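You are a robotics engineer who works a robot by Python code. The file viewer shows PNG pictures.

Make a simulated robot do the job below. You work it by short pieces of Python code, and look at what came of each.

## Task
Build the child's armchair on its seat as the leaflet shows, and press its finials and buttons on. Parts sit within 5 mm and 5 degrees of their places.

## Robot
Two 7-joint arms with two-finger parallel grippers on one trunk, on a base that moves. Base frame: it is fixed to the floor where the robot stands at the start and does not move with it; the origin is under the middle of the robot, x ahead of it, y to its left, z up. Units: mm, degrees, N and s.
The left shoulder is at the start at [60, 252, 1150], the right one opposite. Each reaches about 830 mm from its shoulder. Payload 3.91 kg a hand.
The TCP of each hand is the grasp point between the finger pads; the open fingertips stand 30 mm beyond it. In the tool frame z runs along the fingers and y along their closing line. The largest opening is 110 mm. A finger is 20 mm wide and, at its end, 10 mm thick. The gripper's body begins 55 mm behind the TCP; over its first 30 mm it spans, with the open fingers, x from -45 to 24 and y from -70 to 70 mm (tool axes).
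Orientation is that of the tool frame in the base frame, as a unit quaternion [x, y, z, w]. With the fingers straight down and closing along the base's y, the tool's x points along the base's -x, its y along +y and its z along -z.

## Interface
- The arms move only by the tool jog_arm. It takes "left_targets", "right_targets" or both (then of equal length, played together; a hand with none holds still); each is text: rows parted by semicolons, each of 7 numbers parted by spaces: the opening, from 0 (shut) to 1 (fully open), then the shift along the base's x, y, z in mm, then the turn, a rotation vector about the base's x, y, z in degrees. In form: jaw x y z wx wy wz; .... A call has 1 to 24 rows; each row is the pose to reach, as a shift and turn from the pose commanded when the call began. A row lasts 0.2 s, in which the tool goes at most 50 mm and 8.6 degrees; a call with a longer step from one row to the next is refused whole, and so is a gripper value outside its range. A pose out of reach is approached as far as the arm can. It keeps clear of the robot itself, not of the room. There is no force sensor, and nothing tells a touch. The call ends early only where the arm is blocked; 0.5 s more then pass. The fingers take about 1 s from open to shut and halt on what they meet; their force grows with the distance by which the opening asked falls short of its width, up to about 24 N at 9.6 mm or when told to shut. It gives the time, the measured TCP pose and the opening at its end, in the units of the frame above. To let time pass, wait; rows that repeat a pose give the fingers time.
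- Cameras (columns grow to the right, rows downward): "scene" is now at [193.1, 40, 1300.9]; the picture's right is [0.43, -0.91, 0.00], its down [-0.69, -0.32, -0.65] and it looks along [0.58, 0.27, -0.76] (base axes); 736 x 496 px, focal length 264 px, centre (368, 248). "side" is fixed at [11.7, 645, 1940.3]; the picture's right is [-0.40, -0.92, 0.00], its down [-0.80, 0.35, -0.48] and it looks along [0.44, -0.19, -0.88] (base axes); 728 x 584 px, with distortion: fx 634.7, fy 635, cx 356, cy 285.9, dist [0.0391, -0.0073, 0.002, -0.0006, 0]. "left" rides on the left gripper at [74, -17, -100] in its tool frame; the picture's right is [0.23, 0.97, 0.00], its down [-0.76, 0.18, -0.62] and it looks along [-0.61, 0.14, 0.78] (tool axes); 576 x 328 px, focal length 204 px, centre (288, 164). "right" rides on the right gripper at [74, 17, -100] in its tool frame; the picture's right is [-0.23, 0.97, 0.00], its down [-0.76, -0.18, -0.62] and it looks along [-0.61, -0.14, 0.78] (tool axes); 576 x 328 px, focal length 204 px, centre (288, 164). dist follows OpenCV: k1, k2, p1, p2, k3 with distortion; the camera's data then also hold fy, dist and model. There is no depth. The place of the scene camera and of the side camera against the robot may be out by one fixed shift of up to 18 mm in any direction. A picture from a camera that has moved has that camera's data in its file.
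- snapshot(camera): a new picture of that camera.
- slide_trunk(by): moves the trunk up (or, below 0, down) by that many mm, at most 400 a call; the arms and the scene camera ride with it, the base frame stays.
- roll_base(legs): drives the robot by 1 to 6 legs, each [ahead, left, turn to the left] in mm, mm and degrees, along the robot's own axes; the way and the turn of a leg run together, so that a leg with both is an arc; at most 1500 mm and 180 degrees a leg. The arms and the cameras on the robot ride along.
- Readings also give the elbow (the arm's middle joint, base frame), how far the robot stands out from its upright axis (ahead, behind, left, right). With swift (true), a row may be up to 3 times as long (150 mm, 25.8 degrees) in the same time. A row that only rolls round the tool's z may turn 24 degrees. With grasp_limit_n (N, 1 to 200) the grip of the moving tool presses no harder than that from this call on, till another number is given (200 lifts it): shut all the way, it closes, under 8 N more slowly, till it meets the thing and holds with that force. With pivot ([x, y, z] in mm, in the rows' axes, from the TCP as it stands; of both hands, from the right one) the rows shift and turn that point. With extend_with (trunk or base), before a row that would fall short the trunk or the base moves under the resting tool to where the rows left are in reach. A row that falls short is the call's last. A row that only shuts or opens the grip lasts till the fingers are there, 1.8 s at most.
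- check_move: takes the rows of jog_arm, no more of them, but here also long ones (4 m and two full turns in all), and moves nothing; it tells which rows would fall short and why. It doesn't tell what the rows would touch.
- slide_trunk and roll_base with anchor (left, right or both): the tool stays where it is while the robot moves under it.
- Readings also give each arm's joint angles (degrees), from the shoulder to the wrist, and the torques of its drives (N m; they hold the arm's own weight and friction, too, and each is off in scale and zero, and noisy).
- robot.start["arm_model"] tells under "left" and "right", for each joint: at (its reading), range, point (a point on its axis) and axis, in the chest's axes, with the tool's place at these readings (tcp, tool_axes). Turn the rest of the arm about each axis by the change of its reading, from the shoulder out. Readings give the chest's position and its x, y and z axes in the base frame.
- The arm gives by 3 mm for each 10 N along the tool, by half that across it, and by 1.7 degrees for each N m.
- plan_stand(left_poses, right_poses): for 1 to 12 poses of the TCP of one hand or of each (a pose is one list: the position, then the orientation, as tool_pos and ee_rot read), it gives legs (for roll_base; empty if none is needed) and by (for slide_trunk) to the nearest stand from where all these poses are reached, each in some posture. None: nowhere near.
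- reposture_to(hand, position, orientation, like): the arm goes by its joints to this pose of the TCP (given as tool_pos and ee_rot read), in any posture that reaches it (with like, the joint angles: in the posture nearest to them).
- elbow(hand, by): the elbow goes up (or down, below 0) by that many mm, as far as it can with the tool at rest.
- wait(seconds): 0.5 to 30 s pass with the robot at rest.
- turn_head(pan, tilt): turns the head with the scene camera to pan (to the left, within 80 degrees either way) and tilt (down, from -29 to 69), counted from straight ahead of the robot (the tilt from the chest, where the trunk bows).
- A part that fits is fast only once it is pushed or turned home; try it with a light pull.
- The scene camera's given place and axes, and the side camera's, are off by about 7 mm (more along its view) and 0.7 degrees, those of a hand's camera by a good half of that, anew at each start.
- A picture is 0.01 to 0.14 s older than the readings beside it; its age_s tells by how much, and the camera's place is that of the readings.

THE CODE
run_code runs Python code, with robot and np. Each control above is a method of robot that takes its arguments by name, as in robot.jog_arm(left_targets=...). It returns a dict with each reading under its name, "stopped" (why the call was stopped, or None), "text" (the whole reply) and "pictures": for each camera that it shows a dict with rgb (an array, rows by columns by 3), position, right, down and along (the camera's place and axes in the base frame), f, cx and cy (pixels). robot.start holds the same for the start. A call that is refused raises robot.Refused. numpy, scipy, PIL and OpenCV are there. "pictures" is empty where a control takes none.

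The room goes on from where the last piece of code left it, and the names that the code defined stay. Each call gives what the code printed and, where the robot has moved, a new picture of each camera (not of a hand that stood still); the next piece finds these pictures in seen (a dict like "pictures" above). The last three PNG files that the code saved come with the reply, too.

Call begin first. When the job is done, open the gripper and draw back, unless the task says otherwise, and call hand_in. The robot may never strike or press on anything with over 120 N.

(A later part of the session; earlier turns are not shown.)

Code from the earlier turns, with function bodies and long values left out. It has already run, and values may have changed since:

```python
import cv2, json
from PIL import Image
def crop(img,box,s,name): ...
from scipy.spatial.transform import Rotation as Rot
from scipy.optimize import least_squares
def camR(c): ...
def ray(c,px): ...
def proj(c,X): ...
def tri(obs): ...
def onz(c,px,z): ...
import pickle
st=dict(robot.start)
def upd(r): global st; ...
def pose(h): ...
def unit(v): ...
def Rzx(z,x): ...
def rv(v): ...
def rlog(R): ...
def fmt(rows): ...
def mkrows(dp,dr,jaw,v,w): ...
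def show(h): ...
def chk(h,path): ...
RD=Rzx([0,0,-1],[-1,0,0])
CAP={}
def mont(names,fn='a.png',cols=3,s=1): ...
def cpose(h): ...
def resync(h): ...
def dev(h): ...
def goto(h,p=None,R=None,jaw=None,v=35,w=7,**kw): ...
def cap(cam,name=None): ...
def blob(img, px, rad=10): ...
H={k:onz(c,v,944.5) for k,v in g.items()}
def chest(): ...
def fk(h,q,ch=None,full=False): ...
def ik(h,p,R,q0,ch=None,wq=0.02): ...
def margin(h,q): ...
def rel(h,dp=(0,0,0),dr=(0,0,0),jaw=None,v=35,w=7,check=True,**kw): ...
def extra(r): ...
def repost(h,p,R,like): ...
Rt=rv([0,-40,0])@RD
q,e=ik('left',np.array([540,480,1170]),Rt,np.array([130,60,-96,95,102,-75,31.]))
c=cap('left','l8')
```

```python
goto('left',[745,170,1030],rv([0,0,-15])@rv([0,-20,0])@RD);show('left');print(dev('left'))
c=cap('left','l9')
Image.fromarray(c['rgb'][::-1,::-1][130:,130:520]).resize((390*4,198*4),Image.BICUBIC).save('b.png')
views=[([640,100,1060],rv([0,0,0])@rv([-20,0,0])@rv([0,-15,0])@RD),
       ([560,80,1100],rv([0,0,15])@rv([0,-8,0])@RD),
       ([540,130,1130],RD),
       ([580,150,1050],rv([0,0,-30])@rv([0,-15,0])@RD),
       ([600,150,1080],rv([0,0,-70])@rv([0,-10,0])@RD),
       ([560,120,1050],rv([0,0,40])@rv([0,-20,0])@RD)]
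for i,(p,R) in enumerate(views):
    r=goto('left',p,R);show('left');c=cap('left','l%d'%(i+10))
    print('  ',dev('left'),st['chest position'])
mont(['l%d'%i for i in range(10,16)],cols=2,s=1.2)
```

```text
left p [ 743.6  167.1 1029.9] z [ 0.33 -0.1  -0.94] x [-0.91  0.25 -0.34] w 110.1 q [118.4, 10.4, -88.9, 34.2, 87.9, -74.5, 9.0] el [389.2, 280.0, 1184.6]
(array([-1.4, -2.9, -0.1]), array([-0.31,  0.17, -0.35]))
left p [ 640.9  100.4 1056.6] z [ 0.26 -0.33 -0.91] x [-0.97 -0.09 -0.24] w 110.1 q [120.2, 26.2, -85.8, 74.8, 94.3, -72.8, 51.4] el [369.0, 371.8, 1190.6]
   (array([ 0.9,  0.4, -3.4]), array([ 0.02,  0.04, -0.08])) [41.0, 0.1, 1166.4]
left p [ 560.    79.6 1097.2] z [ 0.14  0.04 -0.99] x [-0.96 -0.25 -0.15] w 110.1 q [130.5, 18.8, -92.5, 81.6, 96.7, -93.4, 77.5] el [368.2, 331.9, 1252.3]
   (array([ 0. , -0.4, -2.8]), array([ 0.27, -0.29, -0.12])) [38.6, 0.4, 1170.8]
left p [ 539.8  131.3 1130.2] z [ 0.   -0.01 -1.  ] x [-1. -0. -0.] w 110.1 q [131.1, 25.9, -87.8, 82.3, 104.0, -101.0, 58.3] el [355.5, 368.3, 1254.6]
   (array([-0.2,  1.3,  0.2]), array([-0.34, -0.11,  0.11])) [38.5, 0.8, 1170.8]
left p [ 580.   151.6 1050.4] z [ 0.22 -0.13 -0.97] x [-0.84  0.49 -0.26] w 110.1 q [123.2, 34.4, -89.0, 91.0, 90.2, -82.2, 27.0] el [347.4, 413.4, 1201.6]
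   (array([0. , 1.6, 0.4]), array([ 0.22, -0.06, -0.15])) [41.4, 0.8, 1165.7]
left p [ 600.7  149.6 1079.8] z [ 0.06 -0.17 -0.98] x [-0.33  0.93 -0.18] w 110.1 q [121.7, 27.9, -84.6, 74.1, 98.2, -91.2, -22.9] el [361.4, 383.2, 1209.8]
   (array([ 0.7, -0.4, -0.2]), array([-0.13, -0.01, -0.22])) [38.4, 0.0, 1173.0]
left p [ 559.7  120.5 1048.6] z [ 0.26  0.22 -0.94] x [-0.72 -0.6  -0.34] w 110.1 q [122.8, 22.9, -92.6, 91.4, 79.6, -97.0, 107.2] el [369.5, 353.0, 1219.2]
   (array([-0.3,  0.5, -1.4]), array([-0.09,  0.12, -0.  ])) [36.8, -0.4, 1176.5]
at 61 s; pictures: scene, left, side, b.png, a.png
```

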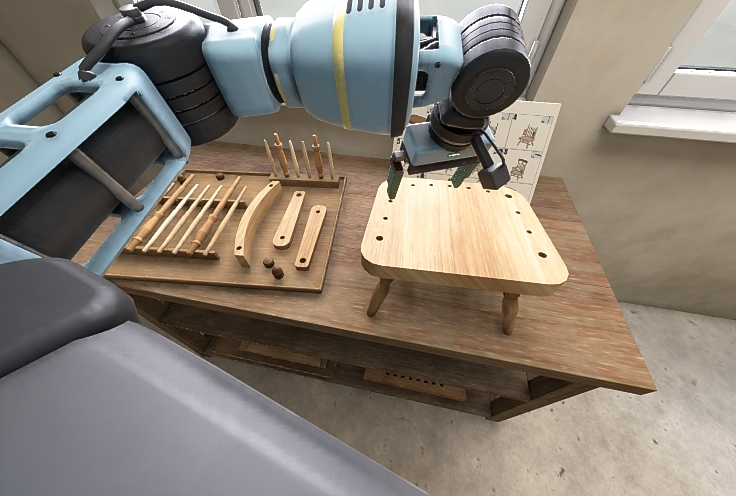

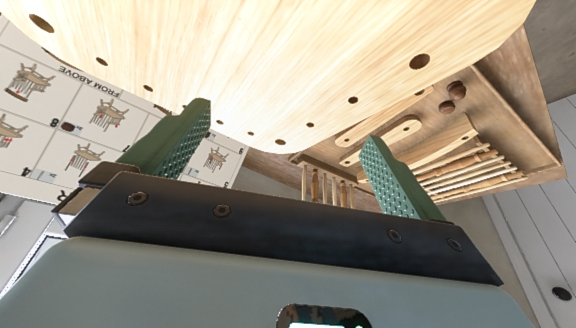

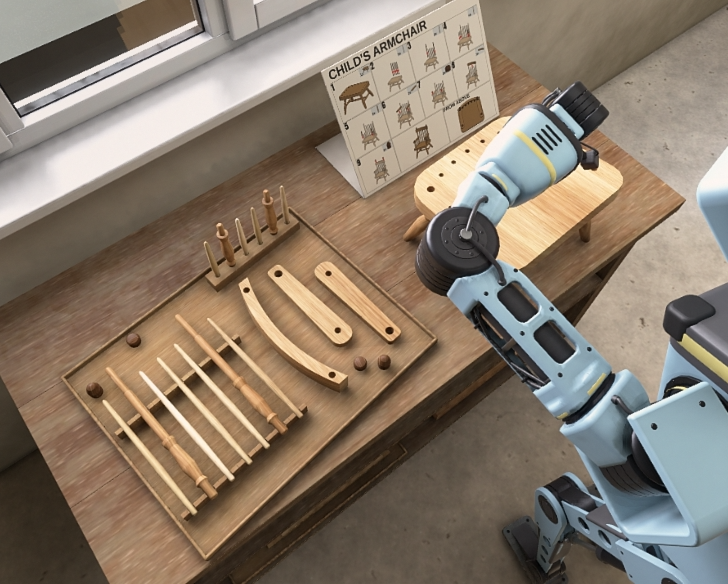

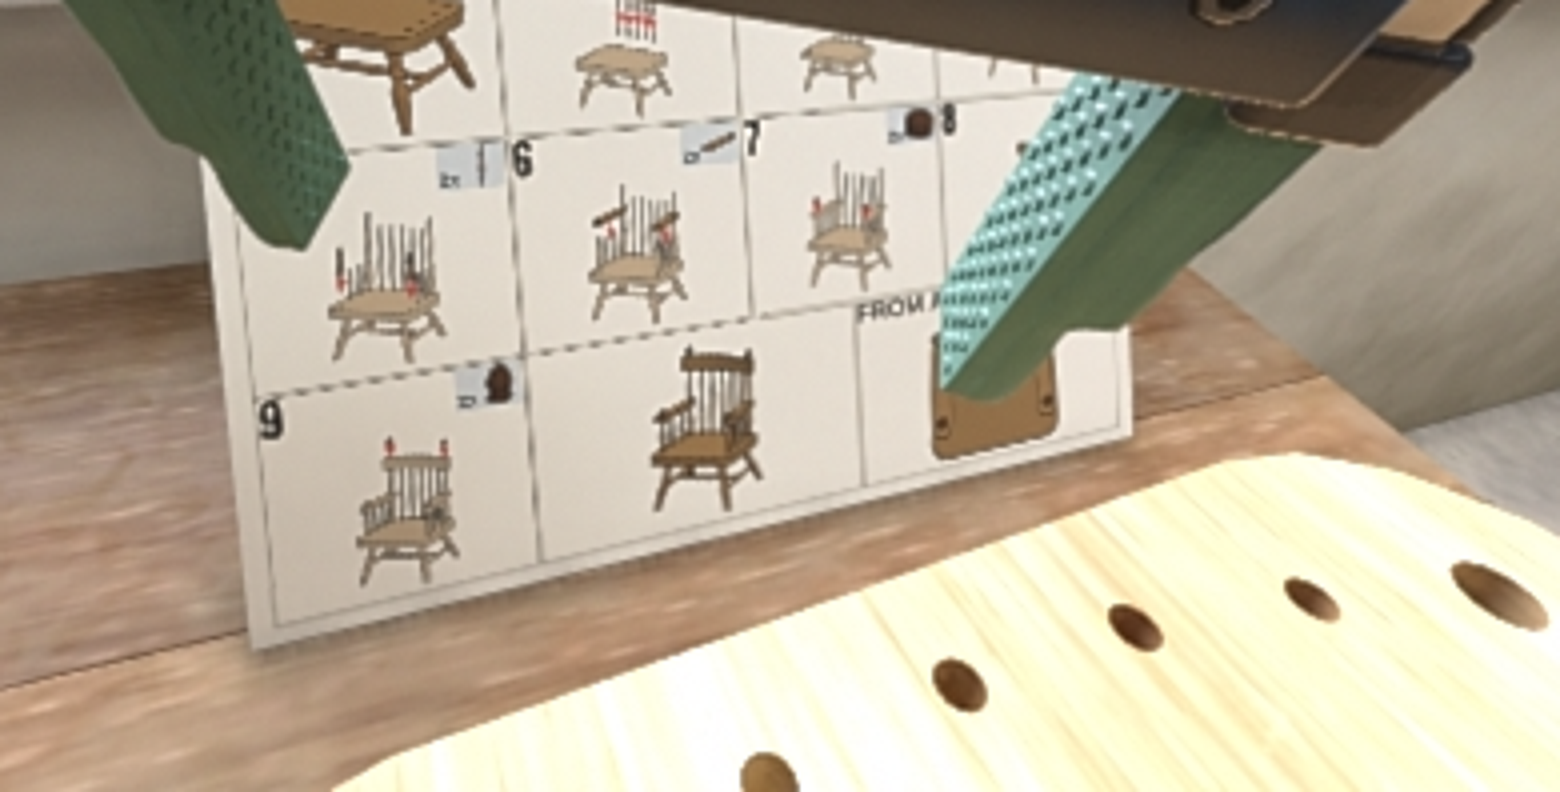

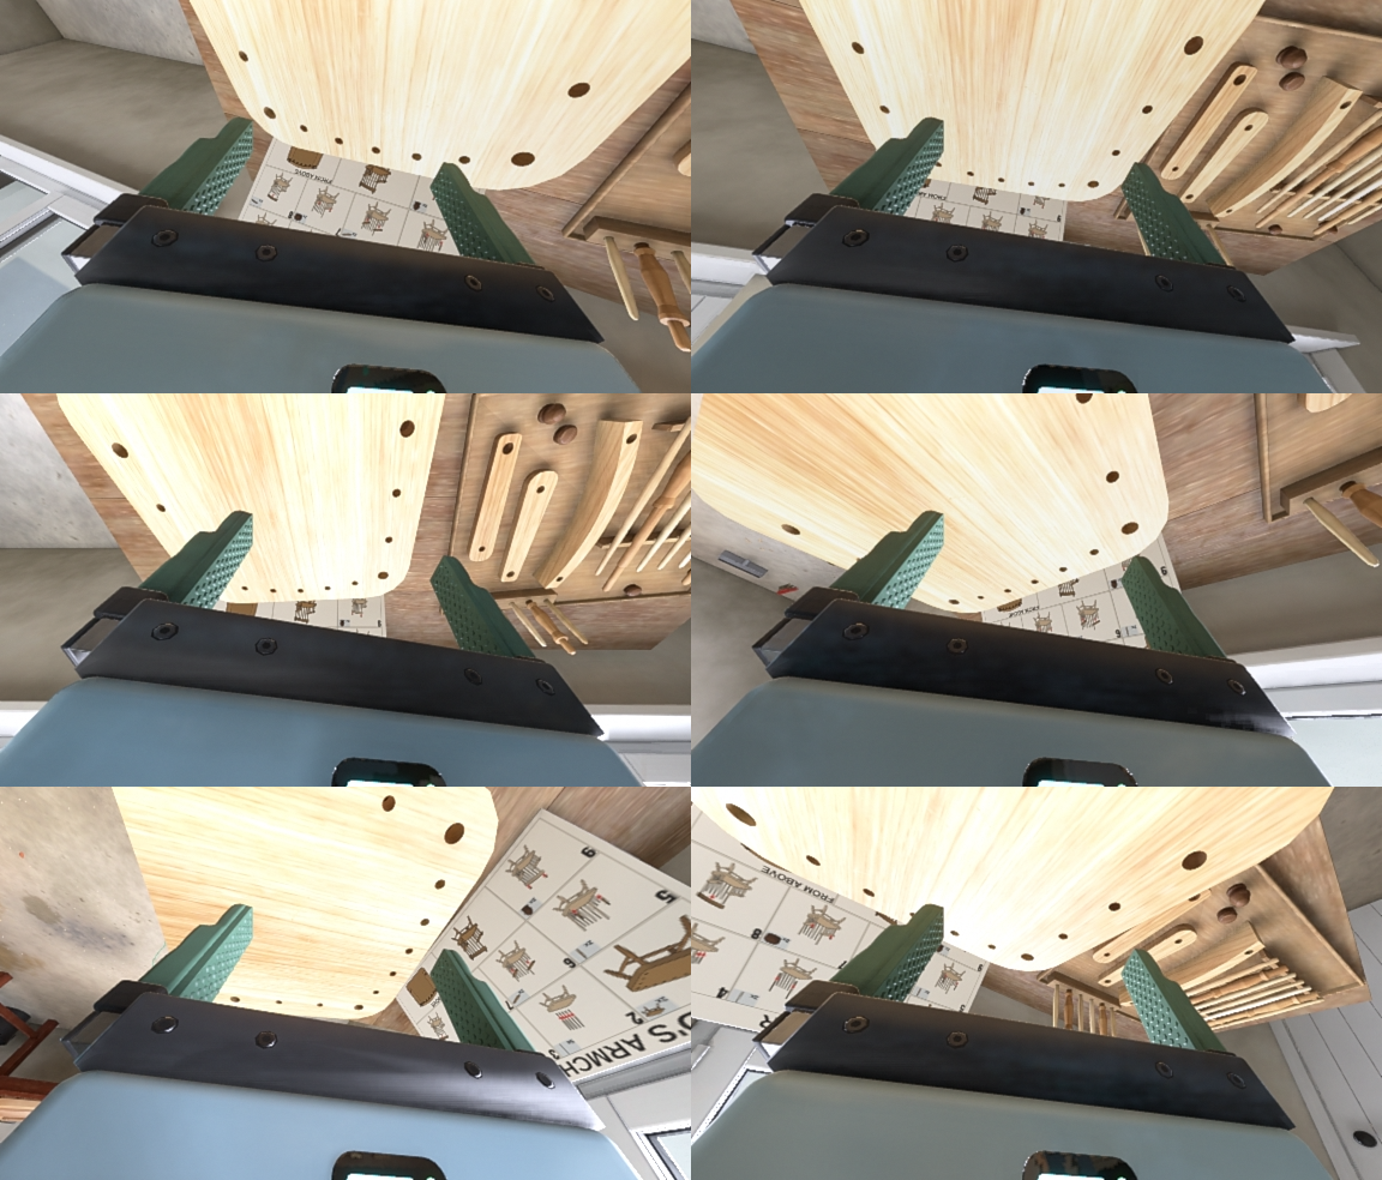

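```python
HN=['FL','L1','L2','BL','S1','S2','S3','S4','S5','BR','R2','R1','FR']
HR={k:(9 if k in('FL','BL','BR','FR') else 5.5) for k in HN}
def findholes(c,H,tol=7,names=HN):
    out={}
    for k in names:
        q=(H[k]-c['position'])@camR(c)
        if q[2]<30: continue
        px=proj(c,H[k]);hh,ww=c['rgb'].shape[:2]
        if not(3<px[0]<ww-3 and 3<px[1]<hh-3): continue
        ring=proj(c,H[k]+HR[k]*np.array([[np.cos(a),np.sin(a),0] for a in np.linspace(0,2*np.pi,24,endpoint=False)]))
        ar=cv2.contourArea(ring.astype(np.float32));rad=np.abs(ring-px).max()
        b=blob(c['rgb'],px,rad+tol+1)
        if b is None: b=blob(c['rgb'],px,rad+3)
        if b is None: continue
        if np.linalg.norm(b[0]-px)<tol and 0.55<b[1]/ar<1.5:
            M=cv2.moments(ring.astype(np.float32));off=np.array([M['m10'],M['m01']])/M['m00']-px
            out[k]=(b[0]-off,b[1]/ar)
    return out
VN=['r%d'%i for i in range(1,10)]+['l%d'%i for i in (1,2,3,4,5,6,9,10,11,12,13,14,15)]
OBS={n:findholes(CAP[n],H,tol=8) for n in VN}
for n in VN: print(n,{k:(round(v[1],2)) for k,v in OBS[n].items()})
# nominal mounts
MNT={}
for h in('left','right'):
    cs=[c for c in CAP.values() if c['cam']==h]
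    t=np.array([(c['position']-c['tp'])@c['tR'] for c in cs]);Rs=Rot.from_matrix([c['tR'].T@camR(c) for c in cs])
    MNT[h]=(t.mean(0),Rs.mean().as_matrix());print(h,t.mean(0),t.std(0),np.degrees((Rs*Rs.mean().inv()).as_rotvec()).std(0))
```

```text
r1 {'L2': np.float64(0.73), 'BL': np.float64(0.68), 'S1': np.float64(0.65), 'S2': np.float64(0.64), 'S5': np.float64(0.63), 'BR': np.float64(0.64), 'R2': np.float64(0.74), 'R1': np.float64(0.79), 'FR': np.float64(0.64)}
r2 {'L2': np.float64(0.74), 'BL': np.float64(0.66), 'S1': np.float64(0.64), 'S2': np.float64(0.64), 'S3': np.float64(0.64), 'S4': np.float64(0.68), 'S5': np.float64(0.7), 'BR': np.float64(0.63), 'R2': np.float64(0.74), 'R1': np.float64(0.8)}
r3 {'BL': np.float64(0.69), 'S1': np.float64(0.64), 'S2': np.float64(0.67), 'S3': np.float64(0.66), 'S4': np.float64(0.69), 'S5': np.float64(0.67), 'BR': np.float64(0.66), 'R2': np.float64(0.76)}
r4 {'FL': np.float64(0.6), 'L1': np.float64(0.72), 'BL': np.float64(0.59), 'S2': np.float64(0.6), 'S4': np.float64(0.57), 'S5': np.float64(0.59), 'BR': np.float64(0.6), 'R2': np.float64(0.69), 'R1': np.float64(0.74)}
r5 {'L1': np.float64(0.69), 'L2': np.float64(0.71), 'BL': np.float64(0.62), 'S2': np.float64(0.56), 'S3': np.float64(0.66), 'S4': np.float64(0.67), 'S5': np.float64(0.64), 'BR': np.float64(0.65), 'R2': np.float64(0.73)}
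r6 {'FL': np.float64(0.63), 'L1': np.float64(0.77), 'S1': np.float64(0.65), 'S2': np.float64(0.68), 'S3': np.float64(0.69), 'S4': np.float64(0.67), 'S5': np.float64(0.63), 'BR': np.float64(0.65), 'R2': np.float64(0.7), 'R1': np.float64(0.76), 'FR': np.float64(0.62)}
r7 {'L1': np.float64(0.8), 'L2': np.float64(0.73), 'BL': np.float64(0.68), 'S2': np.float64(0.69), 'S3': np.float64(0.64), 'S4': np.float64(0.69), 'S5': np.float64(0.66), 'BR': np.float64(0.65), 'R2': np.float64(0.73), 'R1': np.float64(0.78), 'FR': np.float64(0.61)}
r8 {'S1': np.float64(0.72), 'S2': np.float64(0.69), 'S4': np.float64(0.69), 'S5': np.float64(0.67), 'BR': np.float64(0.63), 'R2': np.float64(0.72)}
r9 {'L2': np.float64(0.74), 'BL': np.float64(0.65), 'S1': np.float64(0.64), 'S3': np.float64(0.65), 'S4': np.float64(0.66), 'S5': np.float64(0.63), 'BR': np.float64(0.65), 'R2': np.float64(0.77), 'R1': np.float64(0.86), 'FR': np.float64(0.71)}
l1 {'FL': np.float64(0.6), 'L1': np.float64(0.73), 'L2': np.float64(0.72), 'BL': np.float64(0.63), 'S1': np.float64(0.66), 'S2': np.float64(0.63), 'S3': np.float64(0.63), 'S4': np.float64(0.66), 'R1': np.float64(0.75), 'FR': np.float64(0.59)}
l2 {'L1': np.float64(0.73), 'L2': np.float64(0.69), 'BL': np.float64(0.62), 'S1': np.float64(0.65), 'S2': np.float64(0.62), 'S3': np.float64(0.68), 'S4': np.float64(0.66), 'R2': np.float64(0.67), 'R1': np.float64(0.76), 'FR': np.float64(0.58)}
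l3 {'L1': np.float64(0.72), 'L2': np.float64(0.71), 'BL': np.float64(0.65), 'S1': np.float64(0.65), 'S2': np.float64(0.68), 'S3': np.float64(0.64)}
l4 {'L1': np.float64(0.75), 'L2': np.float64(0.72), 'BL': np.float64(0.67), 'S1': np.float64(0.7), 'S2': np.float64(0.66), 'S3': np.float64(0.75), 'S4': np.float64(0.74)}
l5 {'L1': np.float64(0.77), 'L2': np.float64(0.7), 'BL': np.float64(0.66), 'S1': np.float64(0.65), 'S2': np.float64(0.65), 'S3': np.float64(0.67), 'S4': np.float64(0.64), 'S5': np.float64(0.71), 'BR': np.float64(0.59), 'R1': np.float64(0.74), 'FR': np.float64(0.58)}
l6 {'L2': np.float64(0.75), 'BL': np.float64(0.68), 'S1': np.float64(0.69), 'S2': np.float64(0.66), 'S3': np.float64(0.67), 'S4': np.float64(0.7), 'R2': np.float64(0.75), 'R1': np.float64(0.8)}
l9 {}
l10 {'BL': np.float64(0.7), 'S1': np.float64(0.69), 'S2': np.float64(0.69), 'S3': np.float64(0.66), 'S4': np.float64(0.71), 'S5': np.float64(0.7), 'BR': np.float64(0.65), 'R2': np.float64(0.78)}
l11 {'FL': np.float64(0.64), 'L1': np.float64(0.75), 'L2': np.float64(0.75), 'BL': np.float64(0.63), 'S1': np.float64(0.64), 'S2': np.float64(0.64), 'S3': np.float64(0.69), 'S4': np.float64(0.67), 'R2': np.float64(0.71), 'R1': np.float64(0.75)}
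l12 {'FL': np.float64(0.62), 'L1': np.float64(0.73), 'L2': np.float64(0.71), 'BL': np.float64(0.63), 'S1': np.float64(0.62), 'S2': np.float64(0.59), 'S3': np.float64(0.64), 'S4': np.float64(0.66), 'S5': np.float64(0.61), 'R1': np.float64(0.74), 'FR': np.float64(0.59)}
l13 {'L2': np.float64(0.74), 'BL': np.float64(0.66), 'S1': np.float64(0.71), 'S2': np.float64(0.7), 'S3': np.float64(0.66), 'S4': np.float64(0.69), 'S5': np.float64(0.66), 'BR': np.float64(0.64), 'FR': np.float64(0.63)}
l14 {'L2': np.float64(0.78), 'S3': np.float64(0.7), 'S4': np.float64(0.73), 'S5': np.float64(0.68), 'BR': np.float64(0.63), 'R2': np.float64(0.7), 'R1': np.float64(0.78), 'FR': np.float64(0.63)}
l15 {'FL': np.float64(0.67), 'L1': np.float64(0.75), 'L2': np.float64(0.68), 'BL': np.float64(0.61), 'S1': np.float64(0.6), 'S2': np.float64(0.6), 'S4': np.float64(0.63)}
left [  73.55  -17.51 -100.25] [0.94 0.85 0.92] [0.07 0.09 0.07]
right [  73.47   16.88 -100.79] [0.61 0.65 0.83] [0.08 0.07 0.07]
at 61 s; pictures: none, as the robot has not moved
```

```python
HR={k:(7.4 if k in('FL','BL','BR','FR') else 4.5 if k[0]=='S' else 4.8) for k in HN}
OBS={n:findholes(CAP[n],H,tol=8) for n in VN}
VN=[n for n in VN if len(OBS[n])>=5]
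def toolmeas(c):
    h=c['cam'];R2=camR(c)@MNT[h][1].T;p2=c['position']-R2@MNT[h][0]
    return p2,R2
def BA(mode,sp=0.8,sr=0.15,spx=0.15,fitf=False):
    nv=len(VN)
    def unpack(x):
        Hh={k:np.array([x[2*i],x[2*i+1],x[26]]) for i,k in enumerate(HN)}
        he={'left':x[27:33],'right':x[33:39]};intr={'left':x[39:42],'right':x[42:45]}
        return Hh,he,intr,x[45:].reshape(nv,6)
    def base(c):
        if mode=='tp': return c['tp'],c['tR']
        if mode=='cam': return toolmeas(c)
        a=toolmeas(c);return (a[0]+c['tp'])/2,a[1]
    B=[base(CAP[n]) for n in VN]
    def f(x,det=False):
        Hh,he,intr,dv=unpack(x);res=[];pr=[]
        for i,n in enumerate(VN):
            c=CAP[n];h=c['cam'];p=B[i][0]+dv[i,:3];R=rv(dv[i,3:])@B[i][1]
            cp=p+R@(MNT[h][0]+he[h][:3]);cR=R@rv(he[h][3:])@MNT[h][1]
            X=np.array([Hh[k] for k in OBS[n]]);u=np.array([v[0] for v in OBS[n].values()])
            q=(X-cp)@cR;ff=204.1+intr[h][0]
            res.append((np.c_[287.5+intr[h][1]+ff*q[:,0]/q[:,2],163.5+intr[h][2]+ff*q[:,1]/q[:,2]]-u).ravel()/spx)
        res=np.concatenate(res)
        if det: return res*spx
        return np.r_[res,dv[:,:3].ravel()/sp,dv[:,3:].ravel()/sr,he['left'][:3]/4,he['right'][:3]/4,he['left'][3:]/.5,he['right'][3:]/.5,x[39:45]/(3 if fitf else 0.01)]
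    x0=np.r_[np.array([H[k][:2] for k in HN]).ravel(),944.5,np.zeros(18+6*nv)]
    s=least_squares(f,x0,loss='soft_l1',f_scale=2)
    Hh,he,intr,dv=unpack(s.x);r=f(s.x,True)
    print(mode,'rms px',r.std(),'max',np.abs(r).max(),'dv std',dv.std(0),'z',s.x[26]);print(he,intr)
    return Hh,he,intr,dv,B
for m in('tp','cam','avg'): sol=BA(m)
sol2=BA('avg',fitf=True)
Hh,he,intr,dv,B=sol
for i,n in enumerate(VN):
    c=CAP[n];p=B[i][0]+dv[i,:3];R=rv(dv[i,3:])@B[i][1]
    print(n,'true-read',p-c['tp'],'true-cmd',p-c['cp'] if n not in('l1','l2','l3','l4','l5','l6') else '',rlog(R@c['cR'].T),rlog(R@B[i][1].T))
```

```text
tp rms px 0.1282220140906299 max 0.6727199969786853 dv std [2.07 0.92 3.16 1.98 1.13 0.64] z 946.4892259610097
{'left': array([ 5.87, -4.21, 14.57, -1.81, -4.81,  0.27]), 'right': array([ 8.28,  4.36, 21.39, -0.12, -4.88, -0.11])} {'left': array([ 0.,  0., -0.]), 'right': array([ 0., -0.,  0.])}
cam rms px 0.13278635054207416 max 0.6795638481381162 dv std [1.9  1.07 3.06 1.96 1.12 0.65] z 947.0863838439814
{'left': array([ 6.39, -4.38, 14.29, -1.81, -4.8 ,  0.33]), 'right': array([ 8.74,  4.93, 21.11, -0.05, -4.86, -0.02])} {'left': array([ 0.,  0., -0.]), 'right': array([ 0., -0.,  0.])}
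avg rms px 0.1306149821552125 max 0.6699865306538869 dv std [1.97 0.95 3.08 1.97 1.12 0.65] z 946.8253504425675
{'left': array([ 6.11, -4.28, 14.35, -1.82, -4.79,  0.3 ]), 'right': array([ 8.52,  4.73, 21.17, -0.07, -4.86, -0.06])} {'left': array([ 0.,  0., -0.]), 'right': array([ 0., -0.,  0.])}
avg rms px 0.14992569434866615 max 0.8624391942513513 dv std [1.86 0.9  2.87 1.76 1.13 0.63] z 947.289048453812
{'left': array([ 4.21, -3.37, 15.01, -1.66, -3.92,  0.19]), 'right': array([ 9.76,  4.  , 17.68, -0.02, -5.03, -0.13])} {'left': array([-0.25,  0.92, -1.79]), 'right': array([ 2.52, -0.75,  2.43])}
r1 true-read [-2.47  0.36 -0.2 ] true-cmd [-1.97  0.26 -2.4 ] [ 1.28  0.29 -0.07] [ 1.19  0.3  -0.01]
r2 true-read [-2.16 -0.77  1.89] true-cmd [-1.66  0.53  2.39] [ 0.06 -0.15  0.06] [ 0.08 -0.03 -0.11]
r3 true-read [-0.77  0.34  6.  ] true-cmd [-0.37 -1.96  6.1 ] [-0.04 -0.33  0.31] [-0.03 -0.22 -0.02]
r4 true-read [-0.89 -0.34 -1.37] true-cmd [ 0.31 -1.74 -1.67] [-1.46 -1.86  0.1 ] [-1.73 -1.77 -0.02]
r5 true-read [ 0.77  2.52 -1.17] true-cmd [ 1.67  2.22 -1.97] [-2.64 -4.18  0.32] [-2.84 -4.51  0.04]
r6 true-read [-0.7  -0.27 -4.7 ] true-cmd [ 0.1  -0.17 -3.6 ] [-0.85 -0.68 -0.26] [-0.76 -0.64  0.02]
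r7 true-read [-0.85 -0.25 -1.47] true-cmd [-0.55  1.05 -1.57] [ 0.96 -0.08 -0.29] [ 1.18 -0.06 -0.25]
r8 true-read [ 1.8  -0.39  2.34] true-cmd [3.9  0.41 3.74] [ 3.34 -0.4  -0.38] [ 3.46 -0.32 -0.29]
r9 true-read [ 4.99 -0.45  0.75] true-cmd [ 3.39 -0.05  1.75] [ 0.57 -0.41  1.96] [ 0.41 -0.29  1.66]
l1 true-read [-1.24 -1.39 -2.81] true-cmd  [-0.24  0.1   0.41] [-0.33 -0.08  0.4 ]
l2 true-read [-2.23 -0.8  -4.32] true-cmd  [ -1.68   7.51 -14.17] [-0.53 -0.08  0.4 ]
l3 true-read [0.54 0.45 0.11] true-cmd  [  8.32   5.66 -14.11] [2.29 0.03 0.09]
l4 true-read [1.82 0.54 0.36] true-cmd  [ 12.06   0.66 -14.29] [ 4.17 -1.33  0.12]
l5 true-read [1.79 0.72 0.57] true-cmd  [  3.4    1.98 -17.93] [ 0.78 -0.43 -1.7 ]
l6 true-read [-2.35  1.09  4.11] true-cmd  [ -6.6    8.76 -18.4 ] [ 0.21 -0.18 -0.73]
l10 true-read [1.07 1.02 9.42] true-cmd [1.97 1.42 6.02] [ 0.06 -0.54 -1.42] [ 0.03 -0.43 -1.36]
l11 true-read [-0.41 -1.03 -1.21] true-cmd [-0.41 -1.43 -4.01] [-1.23 -1.03  0.35] [-1.47 -0.83  0.43]
l12 true-read [-2.5  -1.9  -1.73] true-cmd [-2.7  -0.6  -1.53] [-0.67 -0.26  0.53] [-0.39 -0.14  0.37]
l13 true-read [4.07 0.37 1.89] true-cmd [4.07 1.97 2.29] [ 2.08 -0.28 -0.34] [ 2.03 -0.24 -0.2 ]
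l14 true-read [-0.48 -0.68 -0.56] true-cmd [ 0.22 -1.08 -0.76] [ 4.5  -2.05 -0.21] [ 4.59 -2.13  0.07]
l15 true-read [2.33 0.74 1.39] true-cmd [ 2.03  1.24 -0.01] [-2.76 -2.55  0.04] [-2.77 -2.62 -0.02]
at 61 s; pictures: none, as the robot has not moved
```

```python
def BA(mode,sp=0.8,sr=0.15,spx=0.15,fitf=False):
    nv=len(VN)
    def unpack(x):
        Hh={k:np.array([x[2*i],x[2*i+1],x[26]+x[-2]*(x[2*i]-620)+x[-1]*(x[2*i+1]-70)]) for i,k in enumerate(HN)}
        he={'left':x[27:33],'right':x[33:39]};intr={'left':x[39:42],'right':x[42:45]}
        return Hh,he,intr,x[45:-2].reshape(nv,6)
    def base(c):
        if mode=='tp': return c['tp'],c['tR']
        if mode=='cam': return toolmeas(c)
        a=toolmeas(c);return (a[0]+c['tp'])/2,a[1]
    B=[base(CAP[n]) for n in VN]
    def f(x,det=False):
        Hh,he,intr,dv=unpack(x);res=[];pr=[]
        for i,n in enumerate(VN):
            c=CAP[n];h=c['cam'];p=B[i][0]+dv[i,:3];R=rv(dv[i,3:])@B[i][1]
            cp=p+R@(MNT[h][0]+he[h][:3]);cR=R@rv(he[h][3:])@MNT[h][1]
            X=np.array([Hh[k] for k in OBS[n]]);u=np.array([v[0] for v in OBS[n].values()])
            q=(X-cp)@cR;ff=204.1+intr[h][0]
            res.append((np.c_[287.5+intr[h][1]+ff*q[:,0]/q[:,2],163.5+intr[h][2]+ff*q[:,1]/q[:,2]]-u).ravel()/spx)
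        res=np.concatenate(res)
        if det: return res*spx
        return np.r_[res,dv[:,:3].ravel()/sp,dv[:,3:].ravel()/sr,he['left'][:3]/4,he['right'][:3]/4,he['left'][3:]/.5,he['right'][3:]/.5,x[39:45]/(3 if fitf else 0.01)]
    x0=np.r_[np.array([H[k][:2] for k in HN]).ravel(),944.5,np.zeros(18+6*nv+2)]
    s=least_squares(f,x0,loss='soft_l1',f_scale=2,x_scale='jac')
    Hh,he,intr,dv=unpack(s.x);r=f(s.x,True)
    print(mode,'rms px',r.std(),'max',np.abs(r).max(),'dv std',dv.std(0),'z',s.x[26],'tilt',np.degrees(np.arctan(s.x[-2:])));print(he,intr)
    return Hh,he,intr,dv,B
for m in('tp','cam','avg'): sol=BA(m)
sol2=BA('avg',fitf=True)
Hh,he,intr,dv,B=sol
for i,n in enumerate(VN):
    c=CAP[n];p=B[i][0]+dv[i,:3];R=rv(dv[i,3:])@B[i][1]
    print(n,'true-read',p-c['tp'],'true-cmd',p-c['cp'] if n not in('l1','l2','l3','l4','l5','l6') else '',rlog(R@c['cR'].T),rlog(R@B[i][1].T))
print(Hh)
```

```text
tp rms px 0.03435571559426017 max 0.10641175397501001 dv std [0.6  0.4  0.72 0.06 0.07 0.07] z 947.0234606215157 tilt [-5.71 -1.77]
{'left': array([-4.63, -0.61,  1.16,  0.33,  0.14, -0.09]), 'right': array([-3.21,  4.42,  7.46,  0.1 ,  0.35,  0.13])} {'left': array([ 0., -0., -0.]), 'right': array([ 0.,  0., -0.])}
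cam rms px 0.032819344915366935 max 0.101685311122651 dv std [0.41 0.54 0.64 0.04 0.05 0.05] z 948.0109157015523 tilt [-5.73 -1.73]
{'left': array([-4.5 , -0.65,  0.58,  0.32,  0.14,  0.01]), 'right': array([-2.98,  4.93,  6.71,  0.11,  0.35,  0.24])} {'left': array([ 0., -0., -0.]), 'right': array([ 0.,  0., -0.])}
avg rms px 0.032123195314197515 max 0.1037257656717543 dv std [0.39 0.35 0.51 0.04 0.05 0.05] z 947.4927021482807 tilt [-5.73 -1.76]
{'left': array([-4.56, -0.68,  0.78,  0.31,  0.15, -0.05]), 'right': array([-3.09,  4.68,  7.05,  0.1 ,  0.36,  0.18])} {'left': array([ 0., -0., -0.]), 'right': array([ 0.,  0., -0.])}
avg rms px 0.031756161182010106 max 0.10450319004814902 dv std [0.39 0.35 0.52 0.04 0.05 0.05] z 947.4548051208835 tilt [-5.74 -1.75]
{'left': array([-4.53, -0.68,  0.8 ,  0.31,  0.17, -0.05]), 'right': array([-2.99,  4.78,  6.99,  0.09,  0.34,  0.17])} {'left': array([ 0.05,  0.02, -0.06]), 'right': array([0.13, 0.12, 0.05])}
r1 true-read [-0.04  0.46  0.29] true-cmd [ 0.46  0.36 -1.91] [0.11 0.05 0.01] [0.02 0.06 0.08]
r2 true-read [-0.64 -0.58 -0.04] true-cmd [-0.14  0.72  0.46] [-0.09 -0.03  0.22] [-0.06  0.1   0.05]
r3 true-read [-0.05  0.9   0.59] true-cmd [ 0.35 -1.4   0.69] [ 0.06 -0.14  0.34] [ 0.07 -0.03  0.01]
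r4 true-read [-0.67  0.36  0.78] true-cmd [ 0.53 -1.04  0.48] [ 0.28 -0.19  0.08] [ 0.01 -0.09 -0.04]
r5 true-read [0.44 0.46 0.47] true-cmd [ 1.34  0.16 -0.33] [0.26 0.34 0.22] [ 0.04  0.01 -0.06]
r6 true-read [-0.62 -0.   -0.2 ] true-cmd [0.18 0.1  0.9 ] [-0.07  0.02 -0.28] [0.02 0.06 0.  ]
r7 true-read [ 0.04 -0.    0.19] true-cmd [0.34 1.3  0.09] [-0.26 -0.05 -0.04] [-0.03 -0.03 -0.01]
r8 true-read [-0.7  -0.52 -1.04] true-cmd [1.4  0.28 0.36] [-0.1  -0.04 -0.13] [ 0.02  0.05 -0.05]
r9 true-read [ 1.05 -0.01 -1.39] true-cmd [-0.55  0.39 -0.39] [ 0.15 -0.15  0.27] [-0.01 -0.03 -0.04]
l1 true-read [0.63 0.38 0.26] true-cmd  [ 0.12  0.23 -0.03] [ 0.03  0.05 -0.04]
l2 true-read [-0.5   0.5  -0.94] true-cmd  [ -1.17   7.75 -14.48] [-0.02  0.09  0.05]
l3 true-read [-0.24 -0.1   0.34] true-cmd  [  6.05   5.36 -14.31] [ 0.01  0.02 -0.01]
l4 true-read [ 0.54 -0.31 -0.39] true-cmd  [  7.72   1.41 -14.59] [-0.03 -0.02 -0.04]
l5 true-read [ 1.2  -0.94 -0.74] true-cmd  [  2.61   2.35 -16.35] [ 0.09  0.01 -0.09]
l6 true-read [-0.69  0.64 -0.25] true-cmd  [ -6.91   8.87 -17.67] [-0.02  0.01  0.01]
l10 true-read [-0.44 -0.55  2.19] true-cmd [ 0.46 -0.15 -1.21] [ 0.01 -0.17 -0.06] [-0.03 -0.06 -0.  ]
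l11 true-read [-0.6  -0.66  0.13] true-cmd [-0.6  -1.06 -2.67] [ 0.19 -0.22  0.05] [-0.05 -0.03  0.13]
l12 true-read [-0.6  -0.36  0.5 ] true-cmd [-0.8   0.94  0.7 ] [-0.32 -0.14  0.11] [-0.04 -0.02 -0.05]
l13 true-read [ 0.94 -0.34  0.05] true-cmd [0.94 1.26 0.45] [ 0.03 -0.06 -0.13] [-0.02 -0.02  0.01]
l14 true-read [-0.25 -0.02 -0.36] true-cmd [ 0.45 -0.42 -0.56] [-0.11  0.04 -0.25] [-0.   -0.03  0.04]
l15 true-read [-0.26  0.26  0.52] true-cmd [-0.56  0.76 -0.88] [0.03 0.04 0.08] [ 0.01 -0.03  0.01]
{'FL': array([480.83, 171.69, 958.35]), 'L1': array([539.25, 184.3 , 952.1 ]), 'L2': array([597.63, 196.93, 945.85]), 'BL': array([656.05, 209.5 , 939.6 ]), 'S1': array([680.06, 174.03, 938.27]), 'S2': array([699.71, 136.2 , 937.46]), 'S3': array([714.42,  96.98, 937.18]), 'S4': array([724.26,  56.05, 937.45]), 'S5': array([729.12,  13.81, 938.26]), 'BR': array([729.22, -28.97, 939.56]), 'R2': array([673.78, -51.44, 945.82]), 'R1': array([618.25, -73.57, 952.07]), 'FR': array([562.76, -95.69, 958.32])}
at 61 s; pictures: none, as the robot has not moved
```

```python
H=Hh
HE={h:(MNT[h][0]+he[h][:3],rv(he[h][3:])@MNT[h][1]) for h in he};print(HE)
X=np.array([H[k] for k in HN]);u_,s_,vt=np.linalg.svd(X-X.mean(0));N=vt[2]*np.sign(vt[2][2])
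V=unit((H['BL']-H['BR'])+(H['FL']-H['FR'])+(H['L1']-H['R1'])+(H['L2']-H['R2']));V=unit(V-N*(V@N));U=np.cross(V,N)
O=(H['BL']+H['BR'])/2;RS=np.array([U,V,N]).T
print(O,RS,np.degrees(np.arctan2(U[1],U[0])))
HS={k:(H[k]-O)@RS for k in HN}
for k in HN: print(k,HS[k])
def mkcam(c,p,R):
    h=c['cam'];d=dict(c);cR=R@HE[h][1];d['position']=p+R@HE[h][0];d['right'],d['down'],d['along']=cR.T;d['cx']=287.5;d['cy']=163.5;d['f']=204.1;d['P']=p;d['R']=R;d['cal']=True;return d
def calib(c):
    if c.get('cal'): return c
    a=toolmeas(c);return mkcam(c,(a[0]+c['tp'])/2,a[1])
def pnp(c,names=HN,tol=5,sp=0.6,sr=0.07,verbose=True):
    c=calib(c);ob=findholes(c,H,tol=tol,names=names)
    ob={k:v for k,v in ob.items() if 0.85<v[1]<1.2}
    if len(ob)<2:
        if verbose: print('pnp: too few',list(ob))
        return c
    X=np.array([H[k] for k in ob]);u=np.array([v[0] for v in ob.values()])
    def f(x): return np.r_[((proj(mkcam(c,c['P']+x[:3],rv(x[3:])@c['R']),X)-u)/0.08).ravel(),x[:3]/sp,x[3:]/sr]
    s=least_squares(f,np.zeros(6),loss='soft_l1');d=mkcam(c,c['P']+s.x[:3],rv(s.x[3:])@c['R']);d['nob']=len(ob)
    if verbose: print('pnp',list(ob),'shift',s.x,'maxres',np.abs(s.fun[:-6]).max()*0.08)
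    return d
pickle.dump(dict(H=H,HE=HE,MNT=MNT,O=O,RS=RS),open('calib.pkl','wb'))
def camto(h,cpos,R): return np.array(cpos)-R@HE[h][0]
def rect(c,ctr,ax,ay,half,s):
    # resample picture on a plane patch (ax right, ay down), s px/mm
    hx,hy=(half,half) if np.isscalar(half) else half
    gx=(np.arange(int(2*hx*s))+.5)/s-hx;gy=(np.arange(int(2*hy*s))+.5)/s-hy
    G=np.array(ctr)+gx[None,:,None]*np.array(ax)+gy[:,None,None]*np.array(ay)
    m=proj(c,G).astype(np.float32)
    return cv2.remap(c['rgb'],m[...,0],m[...,1],cv2.INTER_CUBIC)
Rv=RS@rv([0,15,0])@RD
tiles=[]
for k in('FL','BL'):
    goto('left',camto('left',H[k]+N*140,Rv),Rv);show('left')
    c=pnp(cap('left','h'+k));print((c['position']-H[k])@RS,proj(c,H[k]))
    tiles.append(rect(c,H[k],-V,-U,12,25))
mont(tiles,cols=2)
```

```text
{'left': (array([ 68.99, -18.19, -99.48]), array([[ 0.23, -0.76, -0.6 ],
       [ 0.97,  0.18,  0.14],
       [ 0.  , -0.62,  0.78]])), 'right': (array([ 70.39,  21.57, -93.74]), array([[-0.23, -0.76, -0.6 ],
       [ 0.97, -0.18, -0.15],
       [ 0.  , -0.62,  0.79]]))}
[692.63  90.26 939.58] [[ 0.95 -0.29  0.1 ]
 [ 0.29  0.96  0.03]
 [-0.1   0.    0.99]] 17.042982775708637
FL [-179.62  139.92   -0.  ]
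L1 [-119.75  134.86   -0.  ]
L2 [-59.9  129.83   0.  ]
BL [ -0.03 124.72  -0.  ]
S1 [12.59 83.78  0.  ]
S2 [20.34 41.85  0.  ]
S3 [22.92  0.04 -0.  ]
S4 [ 20.32 -41.99  -0.  ]
S5 [ 12.54 -83.79  -0.  ]
BR [   0.03 -124.72   -0.  ]
R2 [ -59.89 -129.95   -0.  ]
R1 [-119.79 -134.84    0.  ]
FR [-179.65 -139.72    0.  ]
left p [517.8 201.  983.3] z [-0.33 -0.13 -0.93] x [-0.9  -0.27  0.36] w 110.1 q [111.5, 35.8, -86.2, 81.3, 106.9, -100.1, 64.4] el [345.8, 424.4, 1152.9]
pnp: too few ['L1']
[  0.29   1.62 143.36] [278.6   73.41]
Traceback (most recent call last):
  File "code19", line 38, in <module>
    goto('left',camto('left',H[k]+N*140,Rv),Rv);show('left')
    ~~~~^^^^^^^^^^^^^^^^^^^^^^^^^^^^^^^^^^^^^^^
  File "code6", line 28, in goto
    return rel(h,dp,dr,jaw,v,w,**kw)
  File "code11", line 9, in rel
    if 'every row is in reach' not in rc['text']: raise RuntimeError('check: '+rc['text'])
                                                  ^^^^^^^^^^^^^^^^^^^^^^^^^^^^^^^^^^^^^^^^
RuntimeError: check: left hand would fall short: row 5, 6 (row 5: the arm is stretched; short by 33.0 mm and 0.0 degrees; no clear posture reaches the last pose from here; it does with the base 100.0 mm ahead and 0.0 to the left and the trunk moved by -150.0; with extend_with the robot looks for a place from which the rows are in reach)
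at 63 s; pictures: scene, left, side
```

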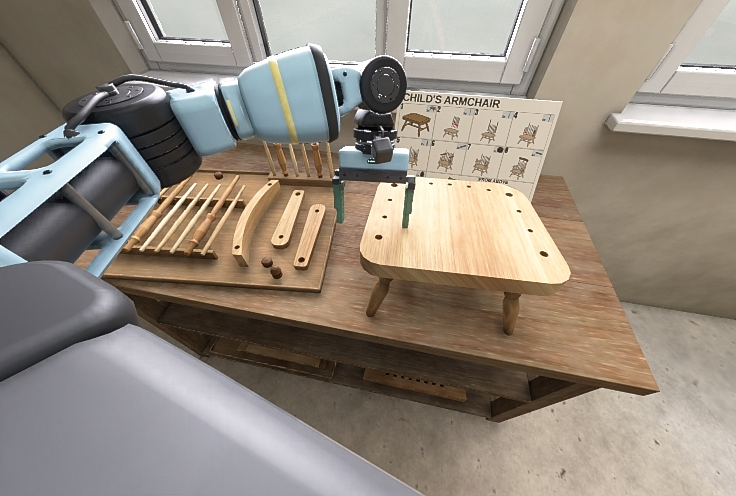

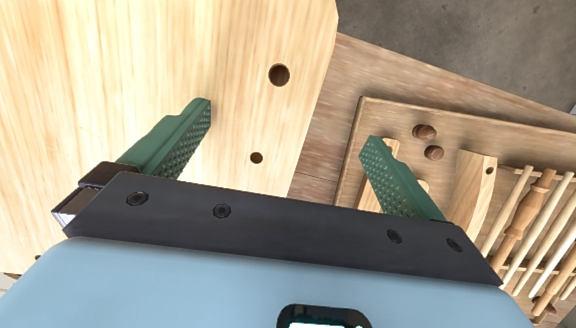

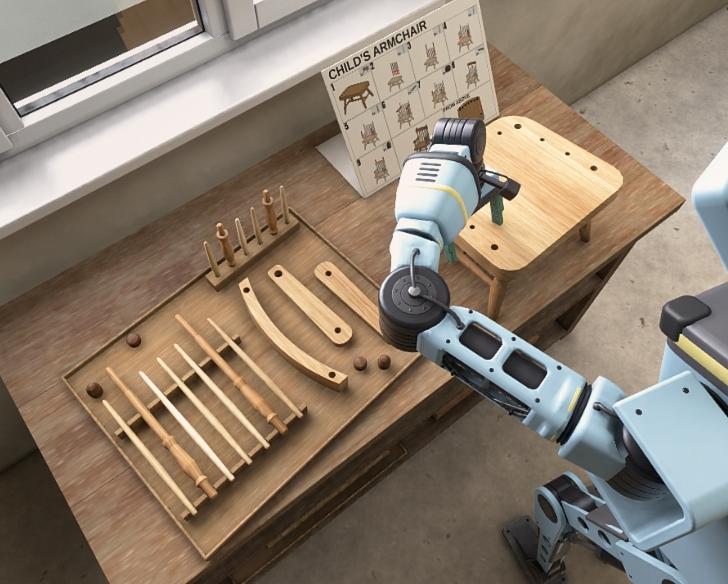

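```python
print(dev('left'))
rel('left',N*35,v=15)
c=pnp(cap('left','hFL2'));print((c['position']-H['FL'])@RS,proj(c,H['FL']))
tiles.append(rect(c,H['FL'],-V,-U,12,25));tiles.append(rect(c,H['L1'],-V,-U,12,25))
mont(tiles,cols=3)
s=cap('side')
for px in[(430.5,189),(517,126),(594,168),(494,247)]:
    print(blob(CAP['side0']['rgb'],px,8),blob(s['rgb'],px,8))
```

```text
(array([ 0.81, -0.8 ,  3.31]), array([-1.3 , -0.57,  0.17]))
pnp ['L1', 'S5'] shift [-0.44 -0.4  -0.07 -0.01  0.    0.01] maxres 0.011909587160374713
[ -2.45   1.1  176.85] [273.48  76.62]
(array([430.37, 188.68]), np.float64(37.031847133757964)) None
(array([517.28, 125.92]), np.float64(29.227049004921895)) (array([517.29, 125.93]), np.float64(29.244510765295246))
(array([593.26, 167.84]), np.float64(29.654320987654323)) (array([593.27, 167.86]), np.float64(30.22815411735079))
(array([494.01, 246.7 ]), np.float64(34.72182006204757)) (array([494.07, 246.73]), np.float64(34.60178306092125))
at 64 s; pictures: scene, left, side, a.png
```

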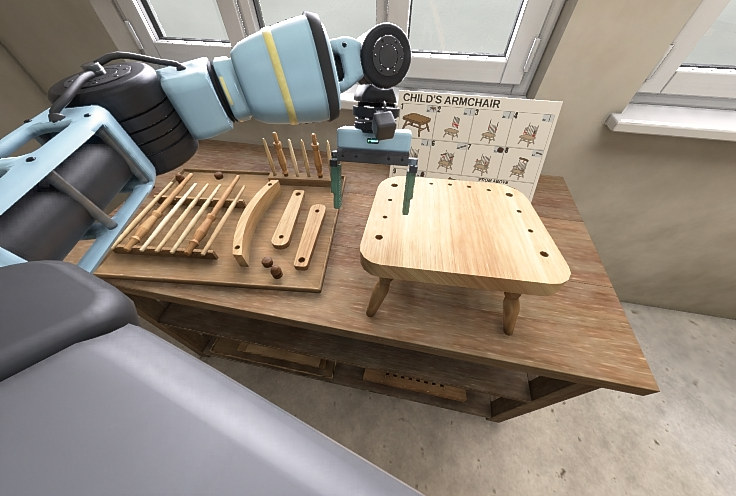

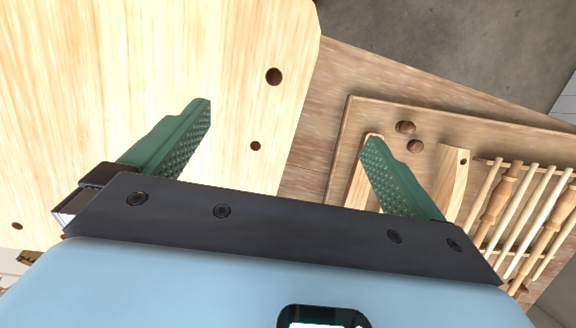

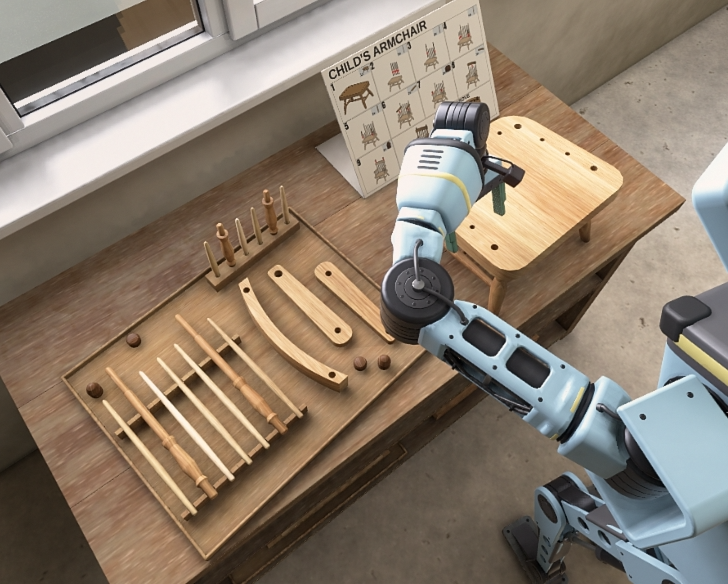

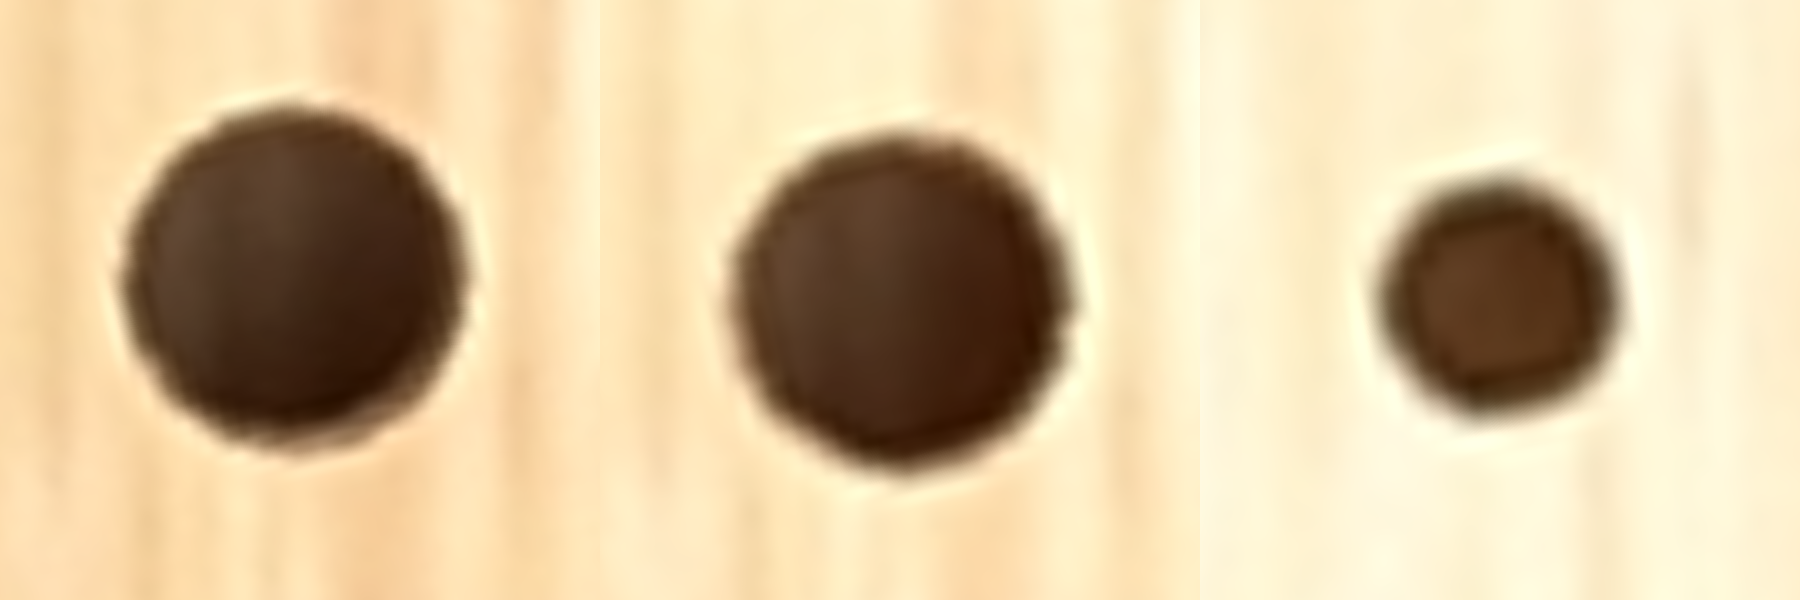

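```python
goto('left',[520,260,1080],RD)
views=[([520,400,1010],rv([0,0,0])@RD),
       ([600,450,1010],rv([0,0,0])@rv([0,-10,0])@RD),
       ([470,600,1010],rv([0,0,0])@rv([10,0,0])@RD),
       ([400,720,1000],rv([0,0,0])@rv([15,0,0])@rv([0,-10,0])@RD),
       ([560,620,1000],rv([0,0,15])@rv([10,0,0])@rv([0,-15,0])@RD),
       ([430,470,960],rv([0,0,0])@rv([0,0,0])@RD)]
chk('left',views)
for i,(p,R) in enumerate(views):
    r=goto('left',p,R);show('left');c=cap('left','t%d'%(i+1))
mont(['t%d'%i for i in range(1,7)],cols=2,s=1.5)
```

```text
every row is in reach
left p [ 521.4  396.8 1009. ] z [-0.01  0.   -1.  ] x [-1.    0.    0.01] w 110.1 q [115.9, 61.0, -86.9, 91.7, 91.3, -95.0, 30.7] el [245.5, 527.7, 1171.4]
left p [ 600.6  448.5 1010.3] z [ 0.17  0.   -0.99] x [-0.99  0.   -0.17] w 110.1 q [114.0, 56.0, -84.2, 73.5, 85.4, -86.2, 17.2] el [268.4, 510.9, 1170.8]
left p [ 469.1  599.3 1010.2] z [ 0.    0.18 -0.98] x [-1.  0.  0.] w 110.1 q [114.5, 76.7, -85.5, 82.7, 79.5, -96.2, 4.9] el [163.0, 568.8, 1166.0]
left p [399.3 719.8 999.1] z [ 0.17  0.26 -0.95] x [-0.98  0.05 -0.17] w 110.1 q [109.7, 92.8, -83.8, 82.3, 77.0, -79.4, -11.1] el [69.5, 587.6, 1165.9]
left p [559.8 619.7 999. ] z [ 0.21  0.23 -0.95] x [-0.94 -0.21 -0.25] w 110.1 q [113.2, 66.9, -87.1, 67.2, 75.4, -80.5, 14.7] el [214.5, 546.8, 1170.6]
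left p [430.6 468.2 959.9] z [-0.  0. -1.] x [-1.  0.  0.] w 110.1 q [106.0, 80.1, -84.6, 106.0, 88.2, -88.4, 25.9] el [140.4, 576.7, 1161.1]
at 74 s; pictures: scene, left, side, a.png
```

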